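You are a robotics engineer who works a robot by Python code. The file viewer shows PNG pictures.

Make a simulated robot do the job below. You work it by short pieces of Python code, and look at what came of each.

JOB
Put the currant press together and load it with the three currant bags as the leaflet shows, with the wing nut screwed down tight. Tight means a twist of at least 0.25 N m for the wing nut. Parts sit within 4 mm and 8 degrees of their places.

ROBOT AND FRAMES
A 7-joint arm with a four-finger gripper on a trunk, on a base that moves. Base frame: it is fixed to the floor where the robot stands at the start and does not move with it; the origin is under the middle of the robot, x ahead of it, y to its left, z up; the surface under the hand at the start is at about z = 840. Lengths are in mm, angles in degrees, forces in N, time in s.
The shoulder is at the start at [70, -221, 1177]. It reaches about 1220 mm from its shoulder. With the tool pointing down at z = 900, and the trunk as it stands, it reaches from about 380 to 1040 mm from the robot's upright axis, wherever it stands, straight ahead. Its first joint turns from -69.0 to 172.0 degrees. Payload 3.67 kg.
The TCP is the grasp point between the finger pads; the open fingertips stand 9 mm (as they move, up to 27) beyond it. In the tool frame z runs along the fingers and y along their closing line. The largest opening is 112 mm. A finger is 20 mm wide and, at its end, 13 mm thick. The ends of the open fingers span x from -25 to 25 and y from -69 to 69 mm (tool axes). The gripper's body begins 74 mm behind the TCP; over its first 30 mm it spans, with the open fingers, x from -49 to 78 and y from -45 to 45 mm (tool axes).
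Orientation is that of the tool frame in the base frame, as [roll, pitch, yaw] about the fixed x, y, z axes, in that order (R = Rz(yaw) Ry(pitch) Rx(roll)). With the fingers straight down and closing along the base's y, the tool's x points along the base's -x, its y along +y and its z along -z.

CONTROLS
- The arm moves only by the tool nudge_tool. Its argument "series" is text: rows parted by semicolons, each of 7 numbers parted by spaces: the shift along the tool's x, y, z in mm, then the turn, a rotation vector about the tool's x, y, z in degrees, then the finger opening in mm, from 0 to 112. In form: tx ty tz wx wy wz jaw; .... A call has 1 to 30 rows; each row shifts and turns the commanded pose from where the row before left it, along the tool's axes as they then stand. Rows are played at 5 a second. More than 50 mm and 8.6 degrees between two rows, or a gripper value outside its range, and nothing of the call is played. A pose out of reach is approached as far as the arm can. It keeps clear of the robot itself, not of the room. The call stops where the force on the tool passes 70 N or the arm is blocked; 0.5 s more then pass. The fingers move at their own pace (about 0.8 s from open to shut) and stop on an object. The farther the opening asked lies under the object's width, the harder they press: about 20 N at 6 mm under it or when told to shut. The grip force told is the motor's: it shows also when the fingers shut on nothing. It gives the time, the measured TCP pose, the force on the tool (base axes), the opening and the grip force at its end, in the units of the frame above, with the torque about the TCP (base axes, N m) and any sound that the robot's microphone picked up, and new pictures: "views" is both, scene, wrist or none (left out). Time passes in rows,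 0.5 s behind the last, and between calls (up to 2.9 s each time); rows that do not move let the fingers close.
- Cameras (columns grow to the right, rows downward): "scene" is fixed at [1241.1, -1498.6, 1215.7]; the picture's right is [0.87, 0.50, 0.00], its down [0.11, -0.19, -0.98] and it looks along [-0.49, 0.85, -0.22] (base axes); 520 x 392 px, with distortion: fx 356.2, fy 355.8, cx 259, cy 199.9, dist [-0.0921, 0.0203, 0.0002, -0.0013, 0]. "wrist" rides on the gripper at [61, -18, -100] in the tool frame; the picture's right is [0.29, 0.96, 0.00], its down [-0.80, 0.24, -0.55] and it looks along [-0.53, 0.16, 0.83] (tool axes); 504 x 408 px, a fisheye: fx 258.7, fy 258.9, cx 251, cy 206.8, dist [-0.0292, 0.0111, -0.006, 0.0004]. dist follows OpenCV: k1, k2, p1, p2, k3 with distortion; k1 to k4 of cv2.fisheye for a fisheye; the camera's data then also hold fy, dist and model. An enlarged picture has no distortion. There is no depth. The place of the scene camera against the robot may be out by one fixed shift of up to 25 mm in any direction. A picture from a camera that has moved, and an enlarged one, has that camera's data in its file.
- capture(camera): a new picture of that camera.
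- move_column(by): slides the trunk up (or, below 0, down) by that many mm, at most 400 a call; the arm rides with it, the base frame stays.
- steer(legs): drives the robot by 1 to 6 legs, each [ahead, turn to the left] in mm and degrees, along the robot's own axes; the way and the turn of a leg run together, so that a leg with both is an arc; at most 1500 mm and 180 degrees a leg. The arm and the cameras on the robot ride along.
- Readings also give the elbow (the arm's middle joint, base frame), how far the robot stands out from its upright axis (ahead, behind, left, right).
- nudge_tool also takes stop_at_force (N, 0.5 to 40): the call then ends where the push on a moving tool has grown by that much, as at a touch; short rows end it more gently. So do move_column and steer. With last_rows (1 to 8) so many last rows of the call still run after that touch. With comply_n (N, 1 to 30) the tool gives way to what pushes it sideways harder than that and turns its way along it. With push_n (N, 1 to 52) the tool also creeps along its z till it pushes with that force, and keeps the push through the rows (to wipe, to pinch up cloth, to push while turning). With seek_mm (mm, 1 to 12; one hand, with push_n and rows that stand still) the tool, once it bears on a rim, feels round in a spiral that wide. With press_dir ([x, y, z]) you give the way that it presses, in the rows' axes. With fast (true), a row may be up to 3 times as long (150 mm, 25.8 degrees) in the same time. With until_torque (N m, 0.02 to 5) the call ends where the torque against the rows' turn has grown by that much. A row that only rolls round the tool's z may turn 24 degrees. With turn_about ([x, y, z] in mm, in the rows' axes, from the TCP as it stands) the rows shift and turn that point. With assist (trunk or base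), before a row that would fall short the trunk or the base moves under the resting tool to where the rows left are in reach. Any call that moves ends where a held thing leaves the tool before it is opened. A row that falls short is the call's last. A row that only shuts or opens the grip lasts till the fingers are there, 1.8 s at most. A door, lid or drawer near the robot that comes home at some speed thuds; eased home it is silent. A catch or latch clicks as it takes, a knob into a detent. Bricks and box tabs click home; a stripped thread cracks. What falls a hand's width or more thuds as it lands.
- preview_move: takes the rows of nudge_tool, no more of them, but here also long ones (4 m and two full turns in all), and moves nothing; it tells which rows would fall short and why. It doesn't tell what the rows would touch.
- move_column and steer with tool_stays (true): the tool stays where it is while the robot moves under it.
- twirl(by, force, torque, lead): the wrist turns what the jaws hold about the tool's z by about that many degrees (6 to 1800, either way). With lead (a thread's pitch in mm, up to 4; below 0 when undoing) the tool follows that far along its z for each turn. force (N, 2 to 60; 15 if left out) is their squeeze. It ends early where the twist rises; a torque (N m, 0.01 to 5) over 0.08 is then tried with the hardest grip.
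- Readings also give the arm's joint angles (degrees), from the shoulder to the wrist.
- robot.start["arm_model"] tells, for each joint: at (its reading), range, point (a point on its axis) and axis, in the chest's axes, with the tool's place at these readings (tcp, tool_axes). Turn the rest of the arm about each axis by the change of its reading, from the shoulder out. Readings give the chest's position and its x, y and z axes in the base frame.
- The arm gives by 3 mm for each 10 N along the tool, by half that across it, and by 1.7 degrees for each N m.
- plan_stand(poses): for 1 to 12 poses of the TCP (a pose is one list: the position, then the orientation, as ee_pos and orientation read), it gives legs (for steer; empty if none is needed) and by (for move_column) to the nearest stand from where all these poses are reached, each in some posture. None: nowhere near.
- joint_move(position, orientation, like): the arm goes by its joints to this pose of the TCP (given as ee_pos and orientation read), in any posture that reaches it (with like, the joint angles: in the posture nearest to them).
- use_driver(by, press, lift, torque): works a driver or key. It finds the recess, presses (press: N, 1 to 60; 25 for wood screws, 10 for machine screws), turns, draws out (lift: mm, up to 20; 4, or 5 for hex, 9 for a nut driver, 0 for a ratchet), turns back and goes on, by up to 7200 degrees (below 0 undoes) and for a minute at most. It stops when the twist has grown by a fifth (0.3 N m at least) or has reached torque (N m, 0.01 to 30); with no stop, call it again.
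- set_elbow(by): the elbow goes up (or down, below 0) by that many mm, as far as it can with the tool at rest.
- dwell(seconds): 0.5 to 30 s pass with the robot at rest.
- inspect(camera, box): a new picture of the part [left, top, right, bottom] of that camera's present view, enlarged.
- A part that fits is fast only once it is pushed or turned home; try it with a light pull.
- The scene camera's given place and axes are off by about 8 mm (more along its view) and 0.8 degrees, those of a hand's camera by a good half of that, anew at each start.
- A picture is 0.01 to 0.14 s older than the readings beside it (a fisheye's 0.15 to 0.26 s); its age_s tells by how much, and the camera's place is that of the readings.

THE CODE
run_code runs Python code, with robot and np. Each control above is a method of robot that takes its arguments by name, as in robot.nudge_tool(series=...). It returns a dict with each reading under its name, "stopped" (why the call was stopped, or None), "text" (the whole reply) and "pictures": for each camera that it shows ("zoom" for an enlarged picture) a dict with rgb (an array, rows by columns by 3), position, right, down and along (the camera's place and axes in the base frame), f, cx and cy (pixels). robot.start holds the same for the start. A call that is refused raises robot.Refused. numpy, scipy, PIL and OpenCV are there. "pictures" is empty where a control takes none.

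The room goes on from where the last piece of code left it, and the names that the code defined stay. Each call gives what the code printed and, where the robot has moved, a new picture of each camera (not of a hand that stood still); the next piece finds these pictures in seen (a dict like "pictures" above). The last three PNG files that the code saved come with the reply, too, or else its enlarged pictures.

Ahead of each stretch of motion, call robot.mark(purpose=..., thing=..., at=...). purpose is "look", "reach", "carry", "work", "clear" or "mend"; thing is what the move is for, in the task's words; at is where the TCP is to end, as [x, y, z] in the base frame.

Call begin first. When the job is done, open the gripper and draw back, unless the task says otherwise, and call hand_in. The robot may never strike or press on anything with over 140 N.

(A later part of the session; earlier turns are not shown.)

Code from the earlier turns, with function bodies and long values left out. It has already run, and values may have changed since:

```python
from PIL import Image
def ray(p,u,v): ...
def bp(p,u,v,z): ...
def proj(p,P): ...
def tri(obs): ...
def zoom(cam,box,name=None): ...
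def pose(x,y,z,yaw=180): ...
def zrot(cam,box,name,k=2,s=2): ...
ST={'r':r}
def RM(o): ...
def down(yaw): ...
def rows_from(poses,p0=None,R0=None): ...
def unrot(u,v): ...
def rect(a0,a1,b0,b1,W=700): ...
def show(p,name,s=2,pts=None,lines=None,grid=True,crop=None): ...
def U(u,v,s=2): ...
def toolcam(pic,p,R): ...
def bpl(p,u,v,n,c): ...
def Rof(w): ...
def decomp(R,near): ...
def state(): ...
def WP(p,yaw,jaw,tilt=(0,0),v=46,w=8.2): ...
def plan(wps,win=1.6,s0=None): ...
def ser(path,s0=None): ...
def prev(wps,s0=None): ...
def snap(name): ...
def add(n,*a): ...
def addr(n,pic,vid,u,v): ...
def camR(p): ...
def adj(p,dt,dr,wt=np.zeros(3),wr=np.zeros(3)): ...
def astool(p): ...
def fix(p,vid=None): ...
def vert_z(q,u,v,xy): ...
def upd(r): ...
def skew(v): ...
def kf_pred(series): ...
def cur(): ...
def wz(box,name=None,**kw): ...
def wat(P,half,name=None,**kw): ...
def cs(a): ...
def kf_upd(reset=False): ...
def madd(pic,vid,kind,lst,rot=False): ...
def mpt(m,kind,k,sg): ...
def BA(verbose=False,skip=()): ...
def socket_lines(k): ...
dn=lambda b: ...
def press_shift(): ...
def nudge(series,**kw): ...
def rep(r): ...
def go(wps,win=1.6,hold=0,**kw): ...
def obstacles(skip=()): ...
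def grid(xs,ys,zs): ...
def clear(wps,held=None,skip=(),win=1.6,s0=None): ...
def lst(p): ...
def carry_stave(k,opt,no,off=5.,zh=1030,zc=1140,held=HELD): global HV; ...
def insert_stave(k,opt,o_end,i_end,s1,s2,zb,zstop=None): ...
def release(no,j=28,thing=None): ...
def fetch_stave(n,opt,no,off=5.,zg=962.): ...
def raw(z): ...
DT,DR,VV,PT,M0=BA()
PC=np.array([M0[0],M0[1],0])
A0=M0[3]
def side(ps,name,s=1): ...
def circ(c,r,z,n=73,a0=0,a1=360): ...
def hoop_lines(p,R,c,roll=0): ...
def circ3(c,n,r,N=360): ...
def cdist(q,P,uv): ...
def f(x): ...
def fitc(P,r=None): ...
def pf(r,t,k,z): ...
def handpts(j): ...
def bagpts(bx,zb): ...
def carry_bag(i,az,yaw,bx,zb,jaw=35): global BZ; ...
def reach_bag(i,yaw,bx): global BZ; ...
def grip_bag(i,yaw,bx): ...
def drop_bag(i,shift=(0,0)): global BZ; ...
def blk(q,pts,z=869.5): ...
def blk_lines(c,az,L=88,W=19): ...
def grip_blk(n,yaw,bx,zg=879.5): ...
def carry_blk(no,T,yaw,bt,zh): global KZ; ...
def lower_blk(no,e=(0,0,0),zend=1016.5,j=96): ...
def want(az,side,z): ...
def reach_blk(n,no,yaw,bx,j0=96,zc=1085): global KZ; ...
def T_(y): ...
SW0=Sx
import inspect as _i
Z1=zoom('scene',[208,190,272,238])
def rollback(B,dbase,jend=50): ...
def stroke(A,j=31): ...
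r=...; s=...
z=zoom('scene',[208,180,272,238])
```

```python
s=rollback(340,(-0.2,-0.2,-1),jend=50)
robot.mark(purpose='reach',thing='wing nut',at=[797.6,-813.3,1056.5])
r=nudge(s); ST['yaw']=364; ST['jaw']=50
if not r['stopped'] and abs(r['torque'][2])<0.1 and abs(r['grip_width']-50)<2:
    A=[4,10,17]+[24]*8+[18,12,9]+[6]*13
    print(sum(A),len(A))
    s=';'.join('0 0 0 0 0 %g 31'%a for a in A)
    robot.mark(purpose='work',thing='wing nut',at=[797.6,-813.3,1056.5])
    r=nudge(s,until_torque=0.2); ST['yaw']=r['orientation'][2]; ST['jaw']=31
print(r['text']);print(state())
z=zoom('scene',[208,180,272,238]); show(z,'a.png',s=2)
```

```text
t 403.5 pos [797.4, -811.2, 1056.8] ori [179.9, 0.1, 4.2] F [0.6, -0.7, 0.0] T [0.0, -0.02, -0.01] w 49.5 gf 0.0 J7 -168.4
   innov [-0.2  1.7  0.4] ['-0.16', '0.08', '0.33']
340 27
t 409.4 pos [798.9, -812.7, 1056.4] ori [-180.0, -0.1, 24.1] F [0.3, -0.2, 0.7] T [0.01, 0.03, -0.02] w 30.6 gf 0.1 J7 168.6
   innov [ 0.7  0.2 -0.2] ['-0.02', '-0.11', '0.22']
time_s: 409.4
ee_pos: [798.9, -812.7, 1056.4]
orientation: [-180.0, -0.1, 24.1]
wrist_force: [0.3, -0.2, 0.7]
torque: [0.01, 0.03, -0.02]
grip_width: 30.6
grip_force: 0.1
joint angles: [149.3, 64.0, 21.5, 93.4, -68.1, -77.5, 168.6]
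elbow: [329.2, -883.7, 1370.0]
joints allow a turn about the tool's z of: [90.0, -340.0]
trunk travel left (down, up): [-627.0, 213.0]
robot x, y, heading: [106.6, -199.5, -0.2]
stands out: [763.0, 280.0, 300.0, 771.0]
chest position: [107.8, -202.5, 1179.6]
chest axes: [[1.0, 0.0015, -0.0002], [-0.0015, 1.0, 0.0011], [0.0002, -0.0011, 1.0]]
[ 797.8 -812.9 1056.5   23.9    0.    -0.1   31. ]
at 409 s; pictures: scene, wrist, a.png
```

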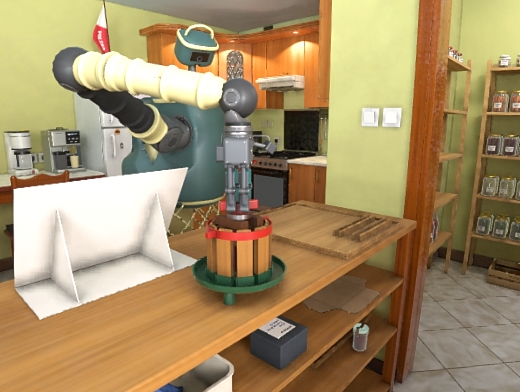

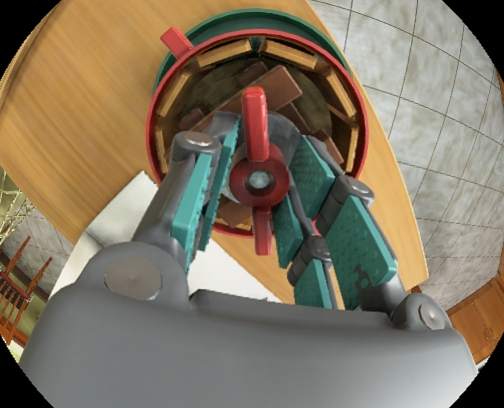

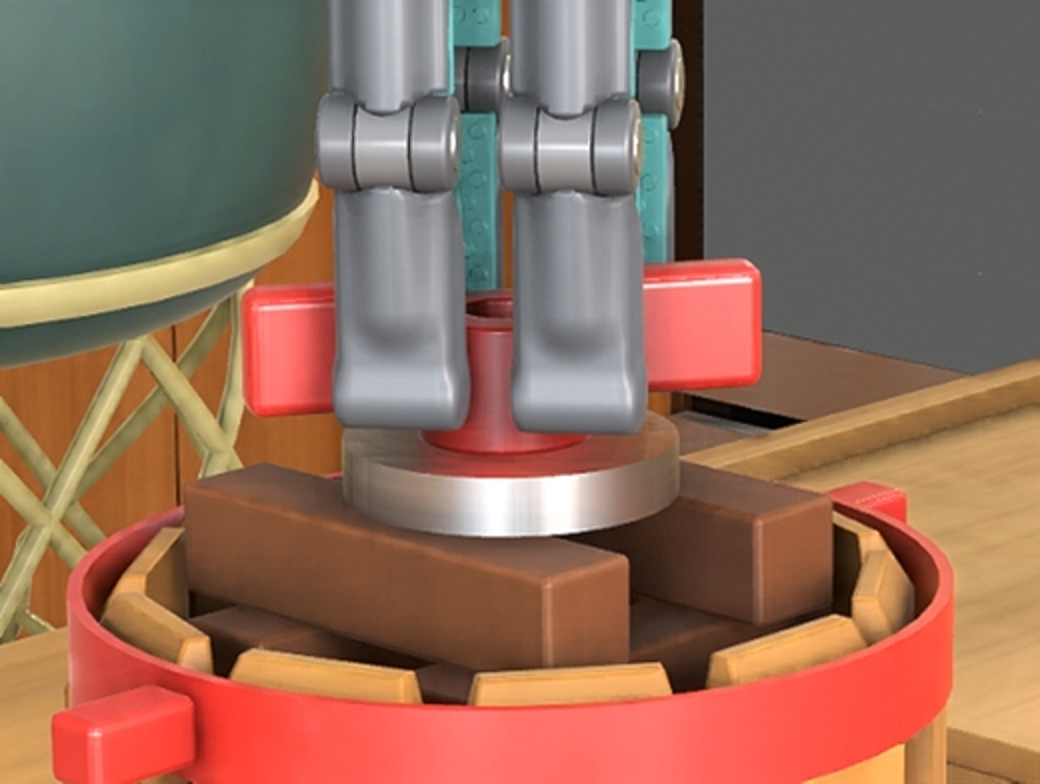

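```python
z=zoom('scene',[226,206,252,226]); show(z,'a.png',s=2)
for a in (30,60,90):
    n=int(np.ceil(abs(a)/6))
    rr=robot.preview_move(series=';'.join(['0 0 0 0 0 %.3f 31'%(a/n)]*n))
    print(a, rr['text'][:300].replace('\n',' | '))
```

```text
30 every row is in reach
60 every row is in reach
90 every row is in reach
at 409 s; pictures: scene, wrist, a.png
```

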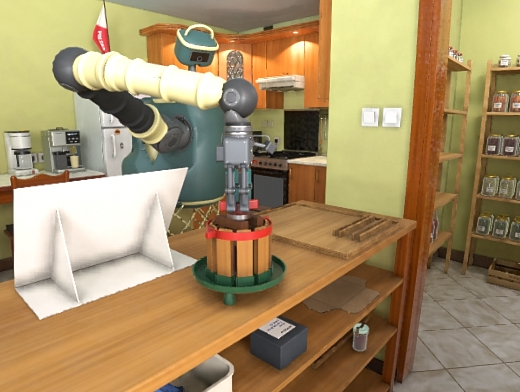

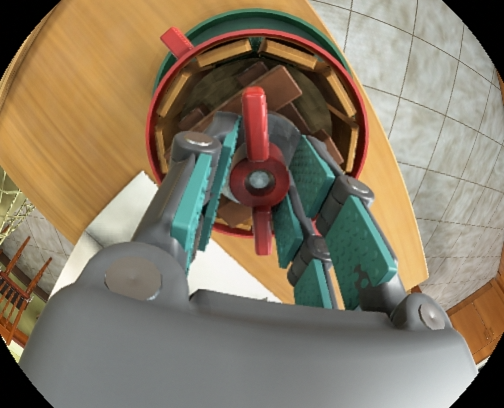

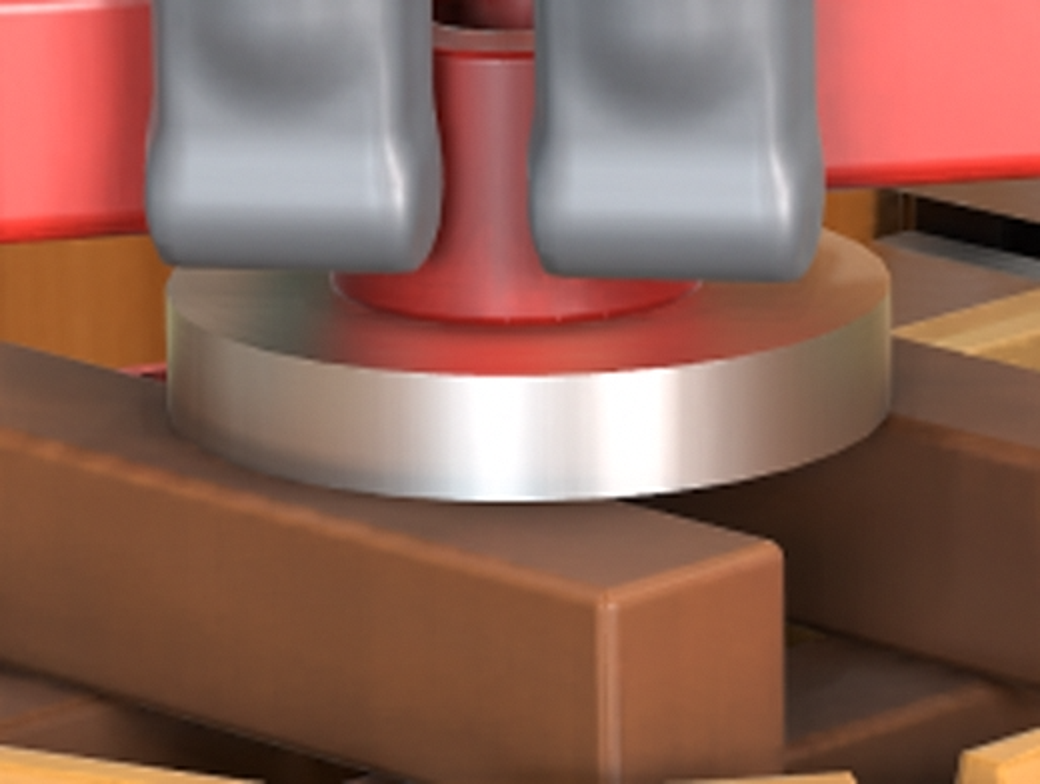

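```python
s=rollback(180,(-0.1,-0.3,0),jend=44)
print(s)
robot.mark(purpose='reach',thing='wing nut',at=[797.6,-813.2,1056.5])
r=nudge(s); ST['yaw']=204; ST['jaw']=44
if not r['stopped'] and abs(r['torque'][2])<0.1 and abs(r['grip_width']-44)<2:
    A=[3]*30
    s=';'.join('0 0 0 0 0 %g 30'%a for a in A)
    robot.mark(purpose='work',thing='wing nut',at=[797.6,-813.2,1056.5])
    r=nudge(s,until_torque=0.3); ST['yaw']=r['orientation'][2]%360; ST['jaw']=30
print(r['text']);print(state())
z=zoom('scene',[208,180,272,238]); show(z,'a.png',s=2)
```

```text
-0.21 0.23 0 0 0 -1 104;0 0 0.00 0 0 -4 104;0 0 0.00 0 0 -8 104;0 0 0 0 0 -13 104;0 0 0 0 0 -20 104;0 0 0 0 0 -22.000 104;0 0 0 0 0 -22.000 104;0 0 0 0 0 -22.000 104;0 0 0 0 0 -22.000 104;0 0 0 0 0 -22.000 104;0 0 0 0 0 -16 96;0 0 0 0 0 -8 44
t 412.2 pos [796.9, -813.1, 1056.5] ori [179.8, 0.1, -155.7] F [-0.7, 0.5, -0.2] T [0.01, -0.01, 0.02] w 44.0 gf 0.1 J7 -9.2
   innov [-1.1  0.4 -0.4] ['0.19', '0.11', '0.41']
t 421.7 pos [798.7, -812.4, 1056.4] ori [-179.8, 0.2, 114.7] F [-1.8, -1.0, 0.1] T [-0.07, 0.02, 0.26] w 28.8 gf 4.3 J7 79.7
   innov [ 0.1 -0.1 -0.2] ['-0.30', '0.06', '0.70']
time_s: 421.7
ee_pos: [798.7, -812.4, 1056.4]
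orientation: [-179.8, 0.2, 114.7]
wrist_force: [-1.8, -1.0, 0.1]
torque: [-0.07, 0.02, 0.26]
grip_width: 28.8
grip_force: 4.3
joint angles: [145.0, 67.6, 29.5, 93.5, -72.4, -81.7, 79.7]
elbow: [326.2, -894.2, 1337.5]
joints allow a turn about the tool's z of: [180.0, -250.0]
trunk travel left (down, up): [-627.0, 213.0]
robot x, y, heading: [106.5, -199.5, -0.2]
stands out: [739.0, 280.0, 300.0, 782.0]
chest position: [107.8, -202.3, 1179.3]
chest axes: [[1.0, 0.0014, -0.0002], [-0.0014, 1.0, 0.0009], [0.0002, -0.0009, 1.0]]
[ 797.5 -813.2 1056.4  114.     0.    -0.    30. ]
at 422 s; pictures: scene, wrist, a.png
```

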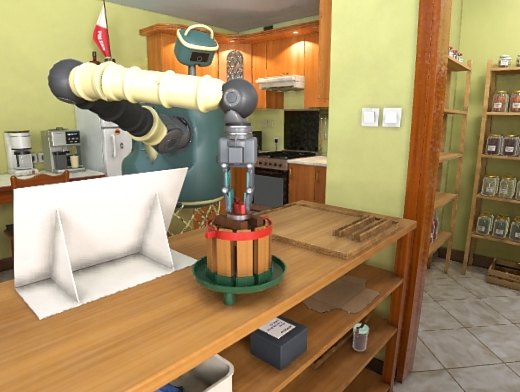

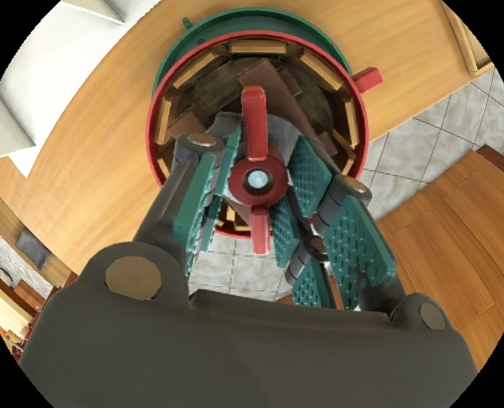

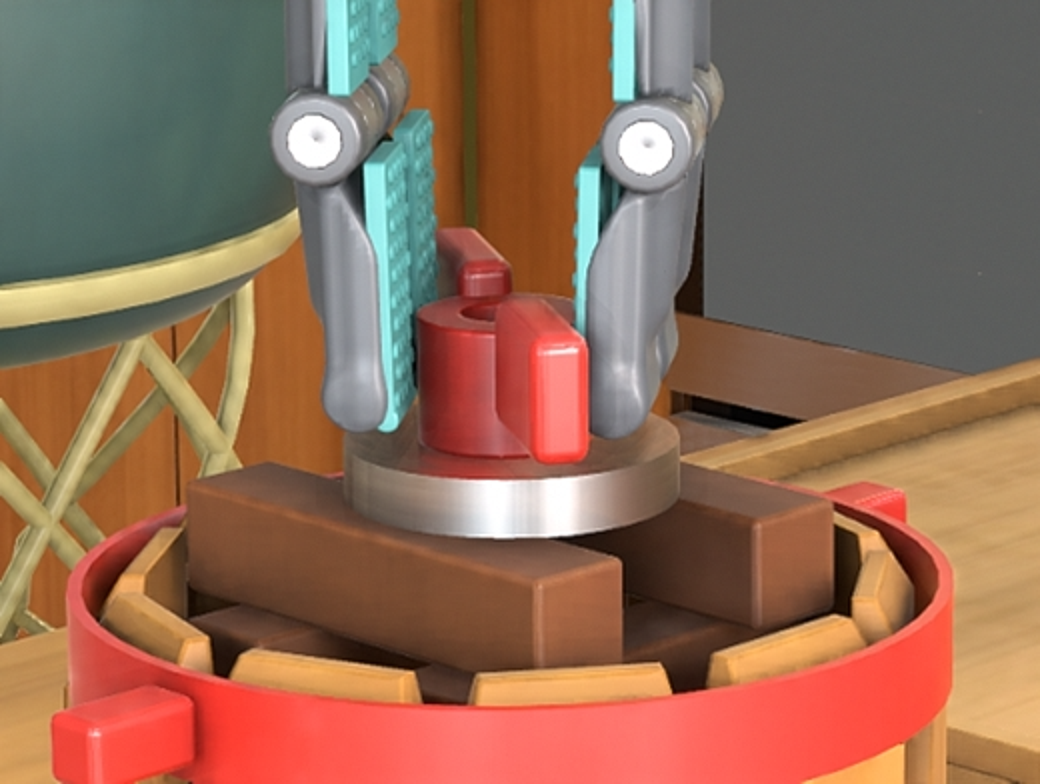

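```python
rr=robot.dwell(seconds=0.5); print(rr['torque'],rr['wrist_force'])
Z2=zoom('scene',[208,190,272,238])
side([SW0,Z2],'a.png')
a=Z1['rgb'].astype(float).mean(2); b=Z2['rgb'].astype(float).mean(2)
im=np.dstack([a,b,b]).astype(np.uint8); Image.fromarray(im).resize((1040,784),Image.BICUBIC).save('b.png')
```

```text
[-0.03, 0.04, 0.21] [-1.9, -1.1, -0.3]
at 422 s; pictures: scene, wrist, a.png, b.png
```

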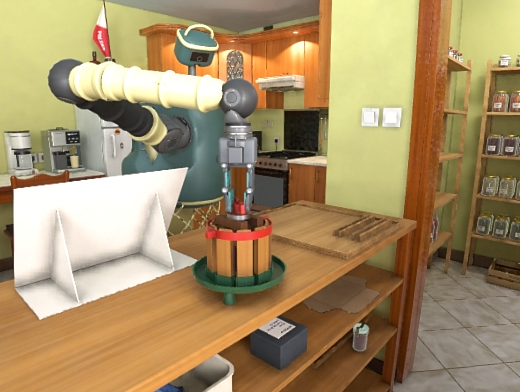

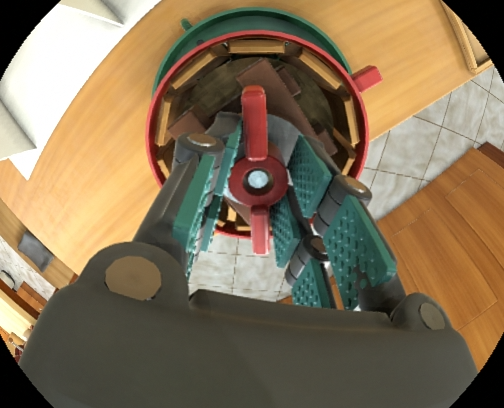

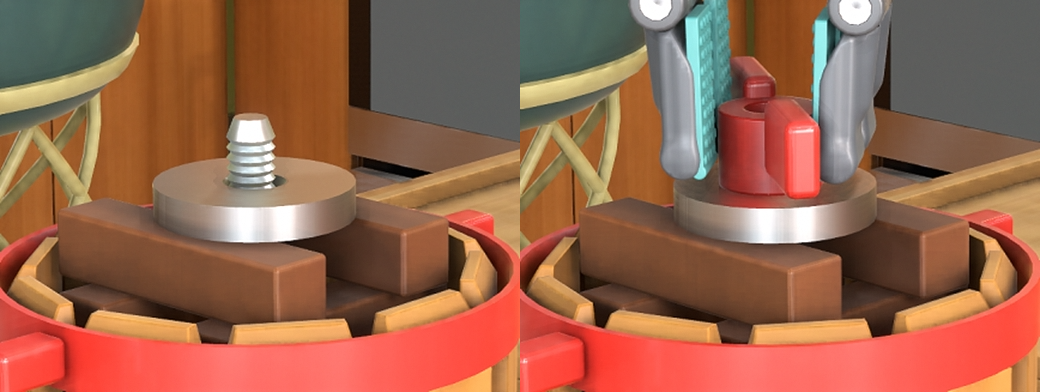

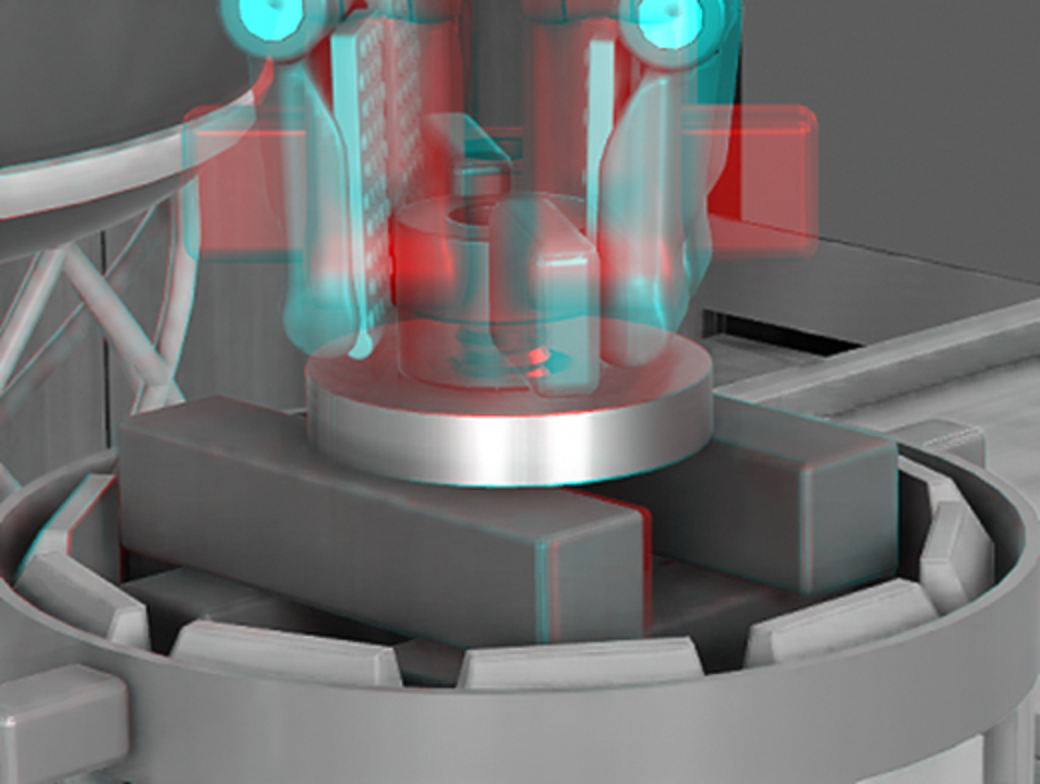

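```python
robot.mark(purpose='work',thing='wing nut',at=[797.6,-813.2,1056.5])
s=';'.join(['0 0 0 0 0 2.5 30']*12)
r=nudge(s,until_torque=0.2); ST['yaw']=r['orientation'][2]%360
print(r['stopped']); print(state())
Z3=zoom('scene',[208,190,272,238])
a=Z1['rgb'].astype(float).mean(2); b=Z3['rgb'].astype(float).mean(2)
im=np.dstack([a,b,b]).astype(np.uint8); Image.fromarray(im).resize((1040,784),Image.BICUBIC).save('b.png')
press_shift()
```

```text
t 426.1 pos [799.0, -812.4, 1056.4] ori [-179.9, 0.1, 96.7] F [-0.7, -0.2, -0.5] T [-0.09, -0.03, 0.26] w 28.8 gf 4.1 J7 97.5
    ['stopped in row 8: the torque grew by the amount asked; the commanded pose is now the measured one']
   innov [ 0.4  0.  -0.2] ['-0.16', '0.13', '2.66']
stopped in row 8: the torque grew by the amount asked; the commanded pose is now the measured one
[ 797.7 -813.2 1056.2   96.7   -0.    -0.    30. ]
press shift px (0.63 mm each) [(0, 0, 1.0), (0, 0, 0.98), (0, 0, 0.96)]
at 426 s; pictures: scene, wrist, b.png
```

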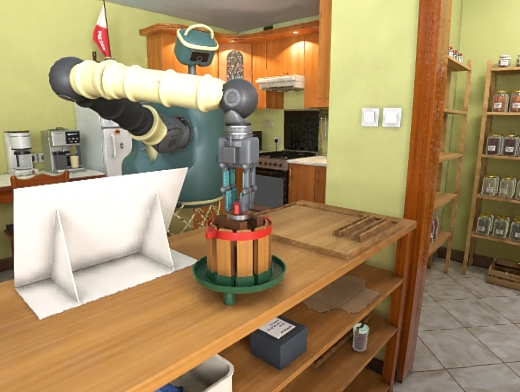

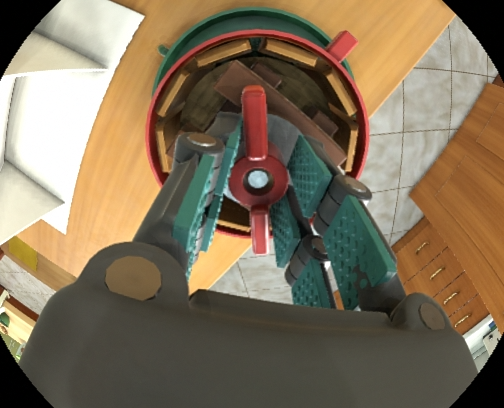

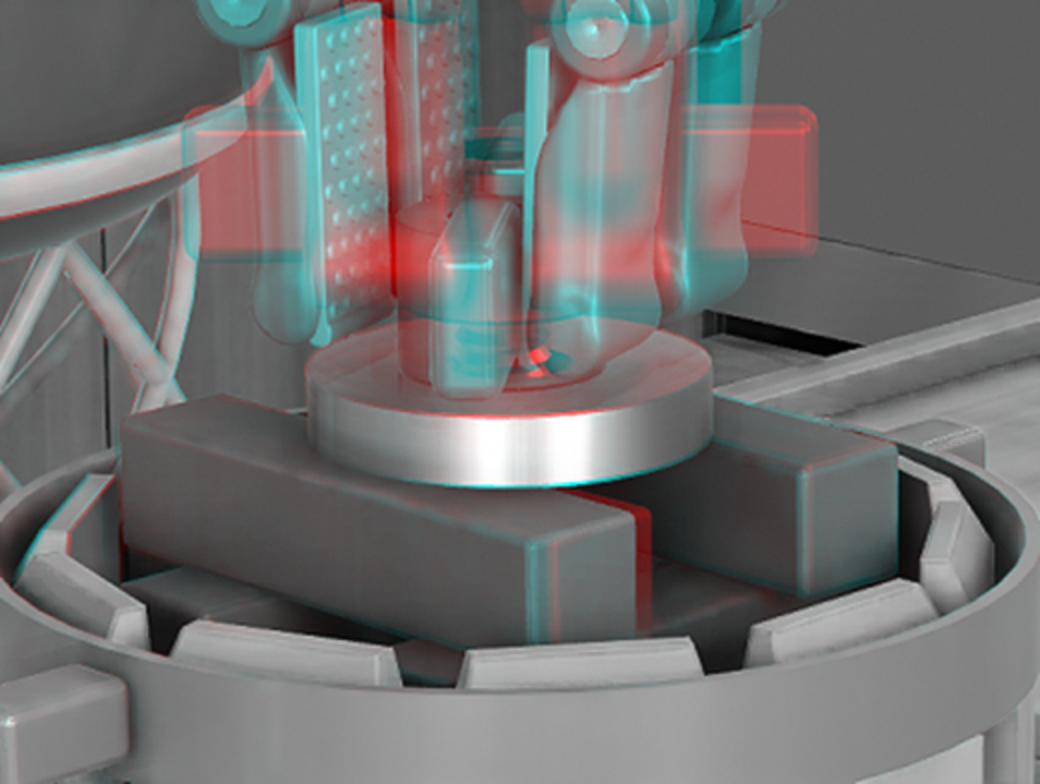

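```python
L=want(A0,A0+90,1012.5)+want(A0,A0-90,1012.5)+want(A0-90,A0,992.5)+want(A0-90,A0+180,992.5)
q=wz([170,40,370,200],'a.png',lines=L)
WQ=q
zs=fix(Z3,'s')
show(zs,'b.png',s=2,lines=L)
```

```text
at 426 s; pictures: a.png, b.png
```

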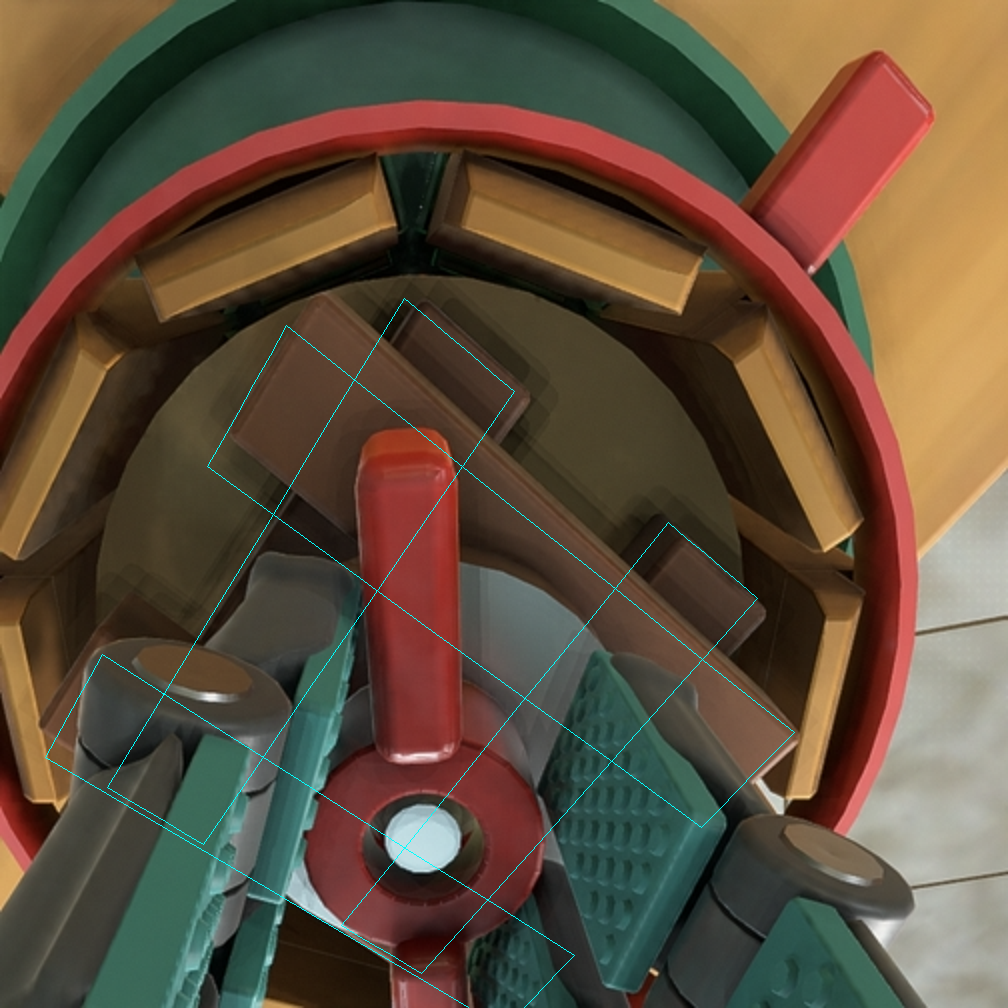

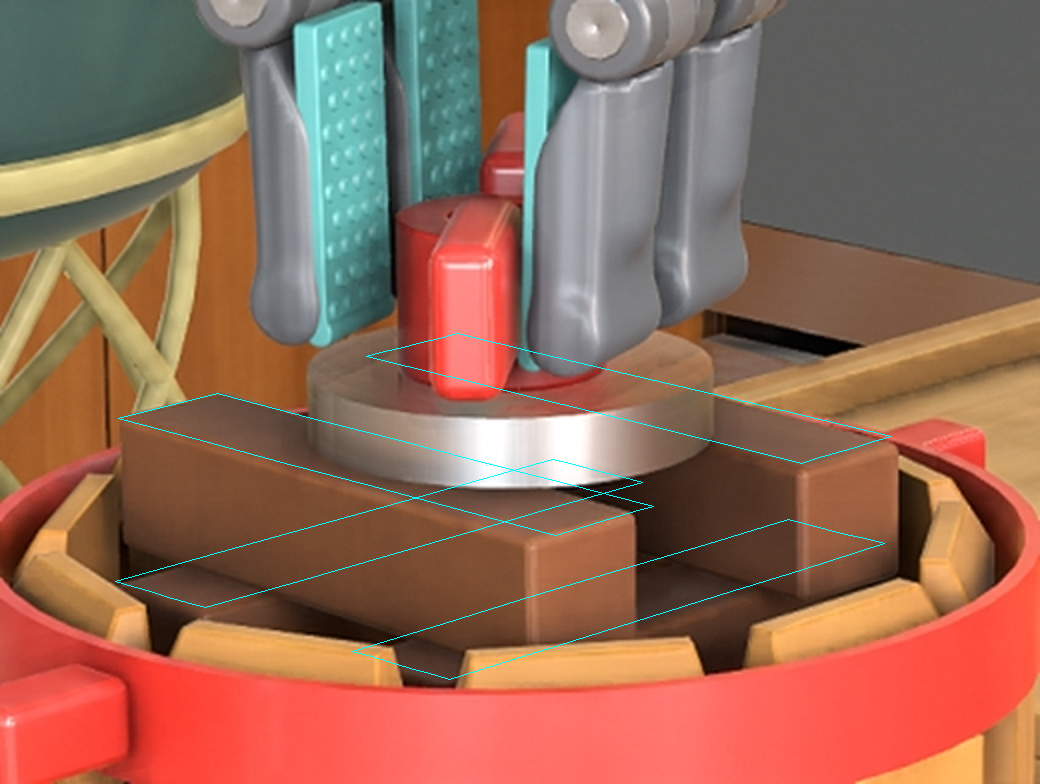

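```python
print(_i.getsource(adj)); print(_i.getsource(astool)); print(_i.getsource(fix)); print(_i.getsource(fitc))
q=adj(astool(WQ),DT,DR)
print('tool-adj'); 
q0=fix(WQ)
for nm,qq in (('fix',q0),):
    print(nm,'spindle top',bp(qq,*U(423,838),1040.6))
im=Image.fromarray(WQ['rgb']).resize((1008,1008),Image.BICUBIC)
a=np.array(im).astype(float); a=np.clip((a/255)**0.7*300,0,255).astype(np.uint8)
Image.fromarray(a).crop((180,240,860,920)).resize((1360,1360),Image.BICUBIC).save('a.png')
```

```text
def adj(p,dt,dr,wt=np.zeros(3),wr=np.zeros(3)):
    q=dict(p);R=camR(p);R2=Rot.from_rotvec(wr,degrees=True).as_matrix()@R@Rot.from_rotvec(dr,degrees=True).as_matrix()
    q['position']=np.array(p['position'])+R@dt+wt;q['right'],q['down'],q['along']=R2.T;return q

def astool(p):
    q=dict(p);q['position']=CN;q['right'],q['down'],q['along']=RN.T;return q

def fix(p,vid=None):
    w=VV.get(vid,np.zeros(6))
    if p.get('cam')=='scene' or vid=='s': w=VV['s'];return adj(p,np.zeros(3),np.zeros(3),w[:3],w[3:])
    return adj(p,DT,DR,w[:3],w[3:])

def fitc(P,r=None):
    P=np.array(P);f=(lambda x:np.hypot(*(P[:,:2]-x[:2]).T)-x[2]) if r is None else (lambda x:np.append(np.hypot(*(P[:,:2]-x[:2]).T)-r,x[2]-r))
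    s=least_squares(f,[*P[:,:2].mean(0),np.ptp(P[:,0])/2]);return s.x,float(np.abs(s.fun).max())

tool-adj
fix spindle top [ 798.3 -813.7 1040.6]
at 426 s; pictures: a.png
```

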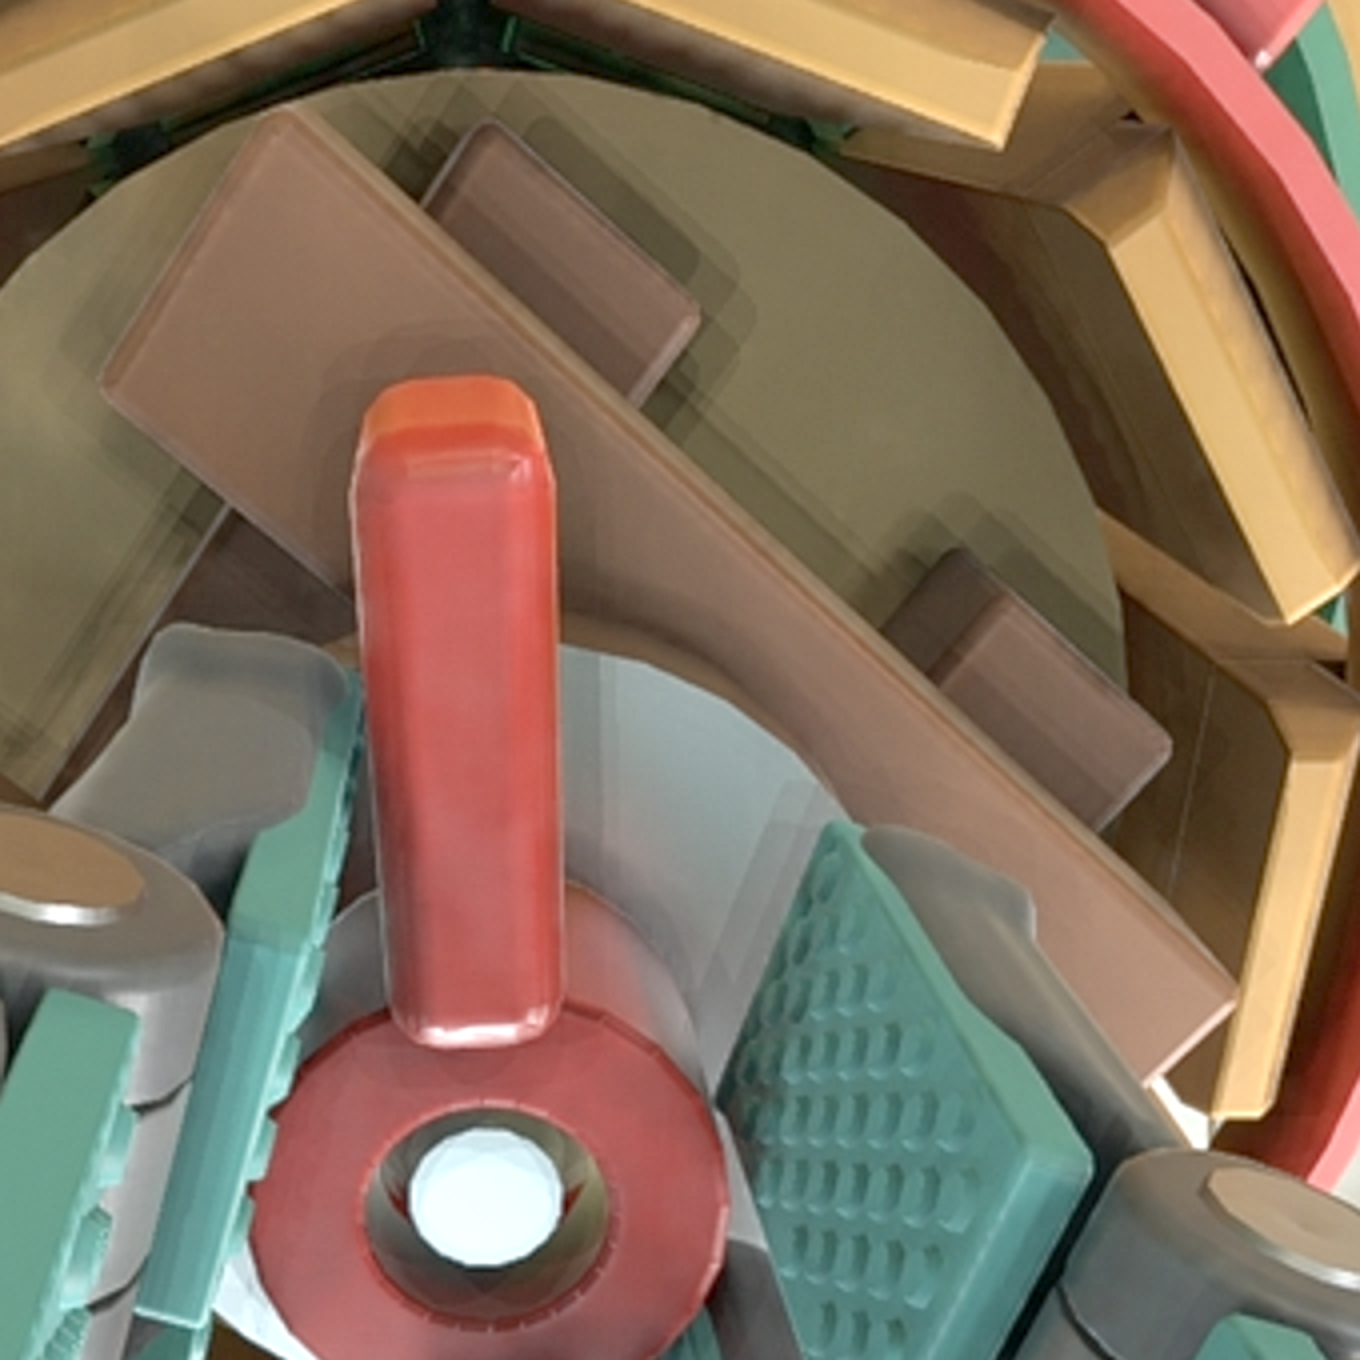

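```python
C=lambda u,v:U(180+u/2,240+v/2)
sp=bp(q0,*C(486,1197),1040.6); print('spindle',sp)
def loc(P,o): 
    d=np.array(P)[:2]-o[:2]; return np.array([d@cs(A0)[:2],d@cs(A0-90)[:2]])
for nm,(u,v),z in [('far L in',(100,385),1012.5),('far L out',(274,112),1012.5),('far R out',(1238,1003),1012.5),('far R edge',(1146,1085),1012.5),
                   ('low1 a',(485,118),992.5),('low1 b',(702,315),992.5),('low1 edge',(40,797),992.5),('low2 a',(955,547),992.5),('low2 b',(1175,745),992.5)]:
    print(nm,loc(bp(q0,*C(u,v),z),sp).round(1))
# scene: near block
for zz in (Z1,Z3):
    pass
zs=fix(Z3,'s')
for nm,(u,v) in [('near a',(122,420)),('near b',(222,395)),('near c',(637,515)),('near d',(533,543)),('far c',(898,444)),('far d',(802,470))]:
    print(nm,loc(bp(zs,*U(u,v),1012.3),PC).round(1))
# hoop lug direction in the wrist picture
a=bp(q0,*U(878,62),990);b=bp(q0,*U(928,112),990);m=(a+b)/2-sp;print('lug az',np.degrees(np.arctan2(m[1],m[0])))
```

```text
spindle [ 798.3 -813.8 1040.6]
far L in [44.5 20.4]
far L out [43.5 38.9]
far R out [-44.7  33.8]
far R edge [-44.1  25.3]
low1 a [32.7 45.8]
low1 b [13.3 45.2]
low1 edge [ 34.4 -11.6]
low2 a [-11.8  44.4]
low2 b [-36.   43.8]
near a [ 43.7 -33.5]
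near b [ 43.6 -14.3]
near c [-44.9 -19. ]
near d [-44.1 -38.1]
far c [-46.8  32.2]
far d [-46.   12.8]
lug az 76.04305314638815
at 426 s; pictures: none, as the robot has not moved
```

```python
robot.mark(purpose='work',thing='wing nut',at=[797.6,-813.2,1056.4])
s=';'.join('0 0 0 0 0 %g 30'%a for a in (4,4,4,3))
r=nudge(s,until_torque=0.45); ST['yaw']=r['orientation'][2]%360
print(r['stopped']); print(state())
Z4=zoom('scene',[208,190,272,238])
a=Z3['rgb'].astype(float).mean(2); b=Z4['rgb'].astype(float).mean(2)
im=np.dstack([a,b,b]).astype(np.uint8); Image.fromarray(im).resize((1040,784),Image.BICUBIC).save('b.png')
press_shift()
q=wz([170,40,370,200],'a.png',lines=L); WQ2=q
```

```text
t 427.5 pos [798.1, -813.1, 1056.6] ori [-179.9, 0.1, 84.4] F [0.2, -0.1, 0.2] T [-0.01, 0.01, -0.02] w 29.9 gf 0.0 J7 109.5
    ['stopped in row 4: the held thing left the tool; the commanded pose is now the measured one']
   innov [0.3 0.2 0.3] ['-0.02', '0.08', '2.65']
stopped in row 4: the held thing left the tool; the commanded pose is now the measured one
[ 797.8 -813.  1056.4   84.3   -0.     0.    30. ]
press shift px (0.63 mm each) [(0, 0, 0.99), (0, 0, 0.98), (0, 0, 0.96)]
at 427 s; pictures: scene, wrist, b.png, a.png
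```

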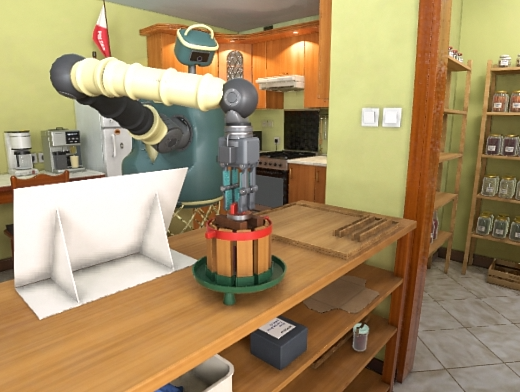

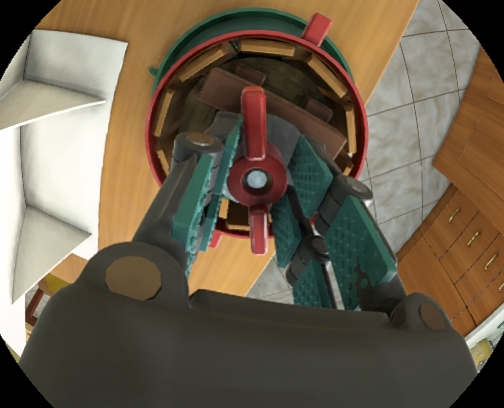

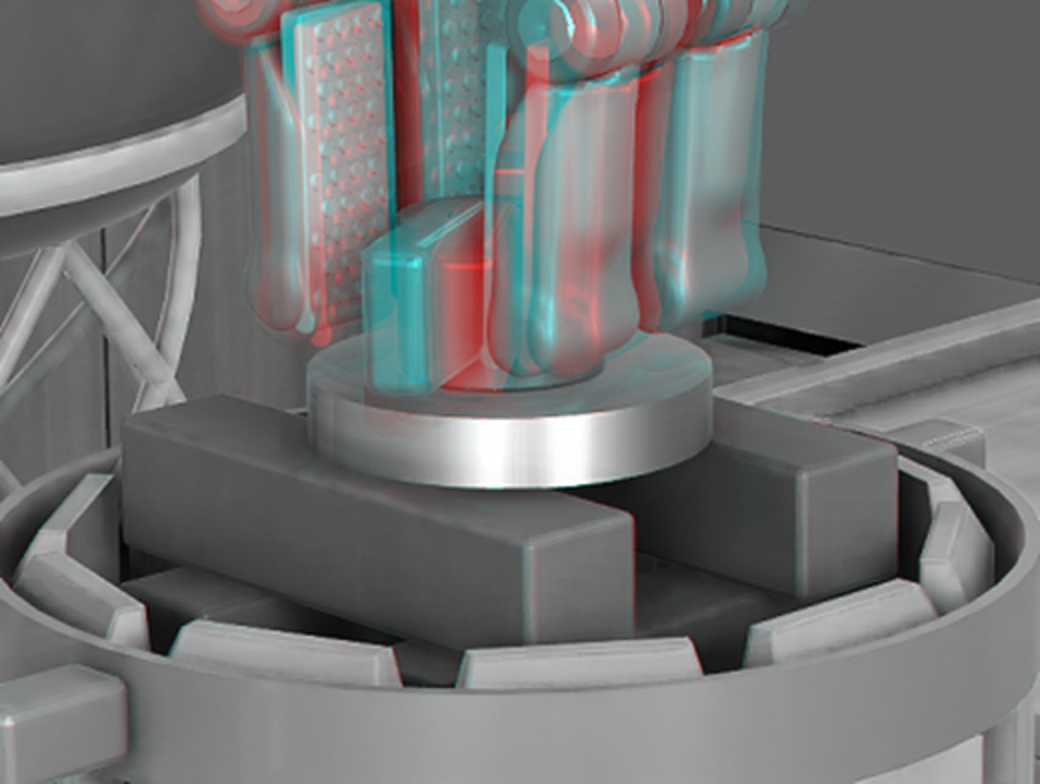

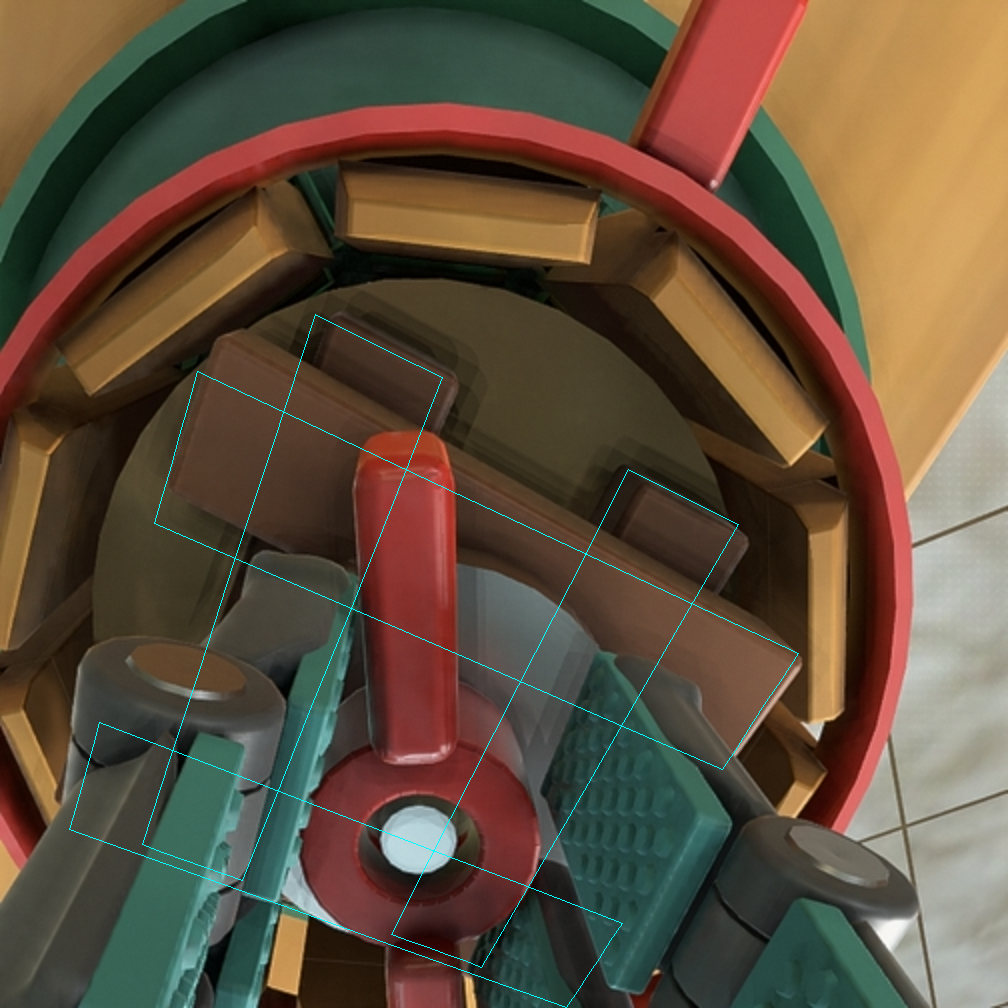

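```python
print(r['text']); print({k:v for k,v in r.items() if k not in('text','pictures')})
z=zoom('scene',[222,200,256,226]); show(z,'a.png',s=2)
z=zoom('scene',[185,190,295,310]); show(z,'b.png',s=2)
side([Z3,Z4],'c.png')
```

```text
time_s: 427.5
ee_pos: [798.1, -813.1, 1056.6]
orientation: [-179.9, 0.1, 84.4]
wrist_force: [0.2, -0.1, 0.2]
torque: [-0.01, 0.01, -0.02]
grip_width: 29.9
grip_force: 0.0
joint angles: [146.7, 66.1, 26.3, 93.3, -70.6, -80.2, 109.5]
elbow: [328.7, -888.0, 1349.9]
joints allow a turn about the tool's z of: [150.0, -280.0]
trunk travel left (down, up): [-628.0, 212.0]
robot x, y, heading: [106.6, -199.5, -0.2]
stands out: [741.0, 280.0, 300.0, 778.0]
chest position: [107.8, -202.2, 1180.0]
chest axes: [[1.0, 0.0017, -0.0002], [-0.0017, 1.0, 0.0008], [0.0002, -0.0008, 1.0]]
stopped in row 4: the held thing left the tool; the commanded pose is now the measured one
{'stopped': 'stopped in row 4: the held thing left the tool; the commanded pose is now the measured one', 'time_s': 427.5, 'ee_pos': [798.1, -813.1, 1056.6], 'orientation': [-179.9, 0.1, 84.4], 'wrist_force': [0.2, -0.1, 0.2], 'torque': [-0.01, 0.01, -0.02], 'grip_width': 29.9, 'grip_force': 0.0, 'joint angles': [146.7, 66.1, 26.3, 93.3, -70.6, -80.2, 109.5], 'elbow': [328.7, -888.0, 1349.9], "joints allow a turn about the tool's z of": [150.0, -280.0], 'trunk travel left (down, up)': [-628.0, 212.0], 'robot x, y, heading': [106.6, -199.5, -0.2], 'stands out': [741.0, 280.0, 300.0, 778.0], 'chest position': [107.8, -202.2, 1180.0], 'chest axes': [[1.0, 0.0017, -0.0002], [-0.0017, 1.0, 0.0008], [0.0002, -0.0008, 1.0]], 'stopped in row 4': 'the held thing left the tool; the commanded pose is now the measured one'}
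at 427 s; pictures: a.png, b.png, c.png
```

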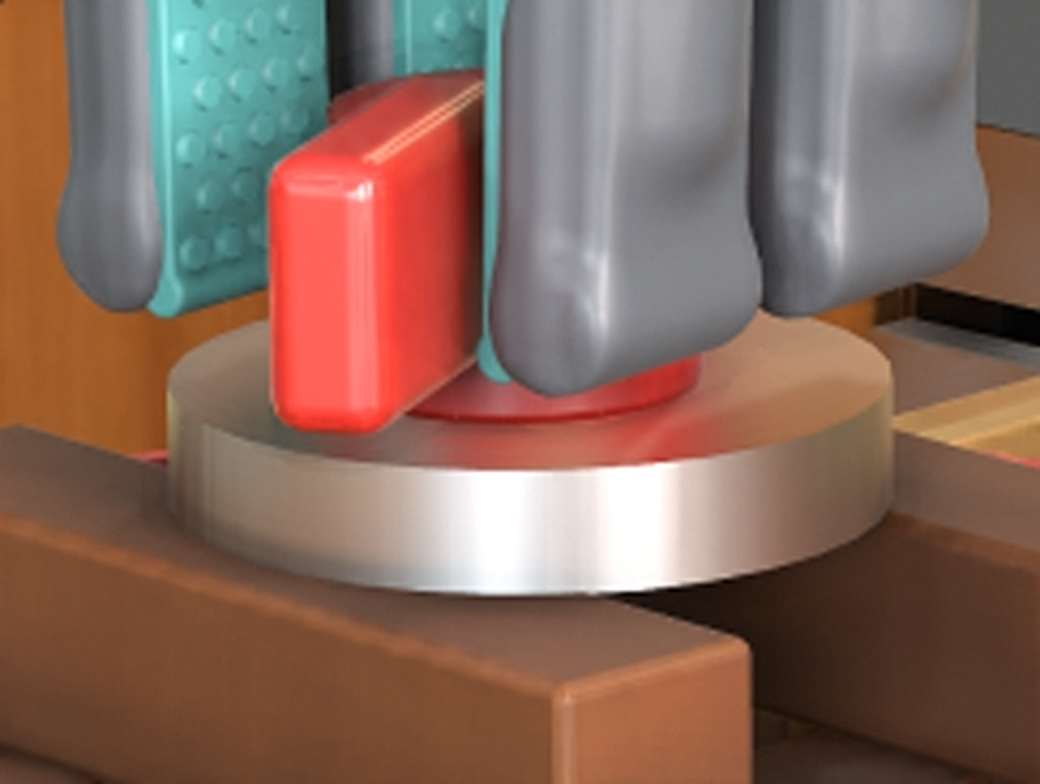

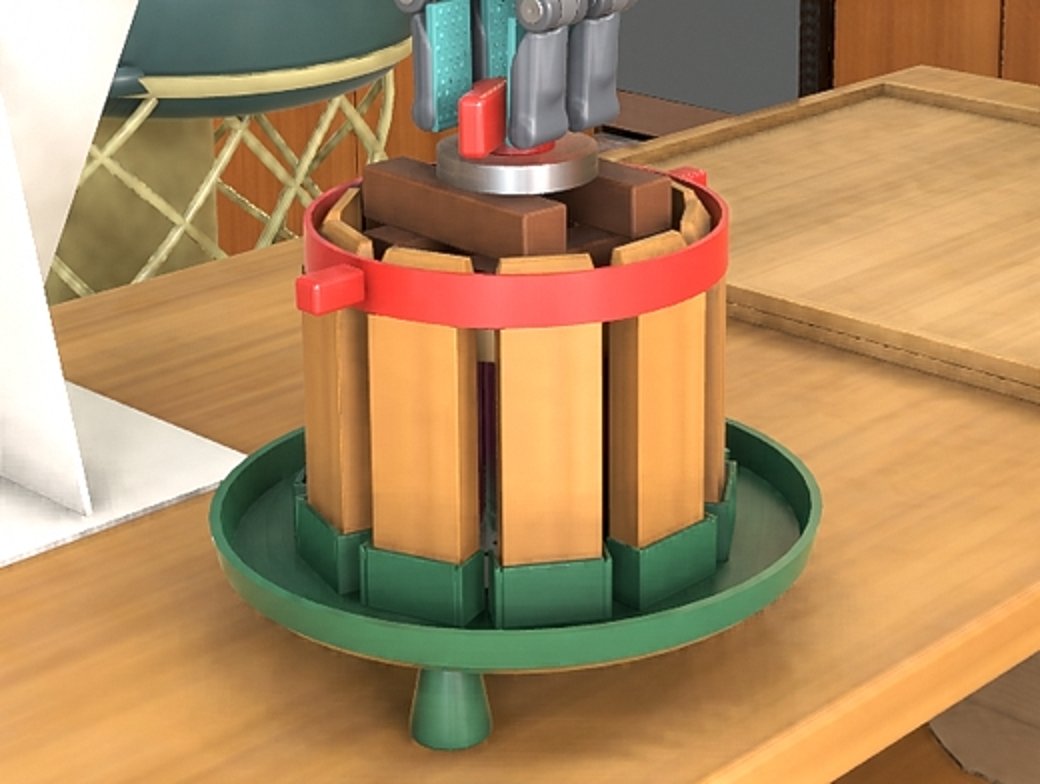

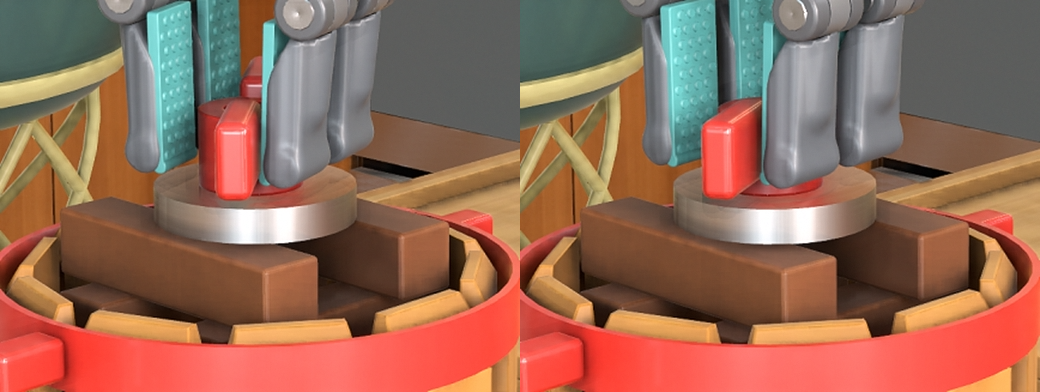

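```python
robot.mark(purpose='work',thing='wing nut',at=[797.6,-813.2,1056.4])
s=';'.join(['0 0 0 0 0 3 30']*20)
r=nudge(s,until_torque=0.4); ST['yaw']=r['orientation'][2]%360
print(r['stopped']); print(state())
Z5=zoom('scene',[208,190,272,238])
a=Z4['rgb'].astype(float).mean(2); b=Z5['rgb'].astype(float).mean(2)
im=np.dstack([a,b,b]).astype(np.uint8); Image.fromarray(im).resize((1040,784),Image.BICUBIC).save('b.png')
press_shift()
q=wz([170,40,370,200],'a.png',lines=L); WQ3=q
```

```text
t 428.5 pos [797.1, -812.6, 1056.4] ori [-179.6, 0.0, 80.6] F [-0.9, 0.1, 0.3] T [0.0, 0.0, 0.36] w 32.4 gf 5.6 J7 112.9
    ['stopped in row 4: the torque grew by the amount asked; the commanded pose is now the measured one']
   innov [-0.5  0.4 -0.5] ['0.12', '0.34', '8.25']
stopped in row 4: the torque grew by the amount asked; the commanded pose is now the measured one
[ 797.5 -812.8 1056.1   80.5   -0.     0.    30. ]
press shift px (0.63 mm each) [(0, 0, 0.99), (0, 0, 0.98), (0, 0, 0.96)]
at 428 s; pictures: scene, wrist, b.png, a.png
```

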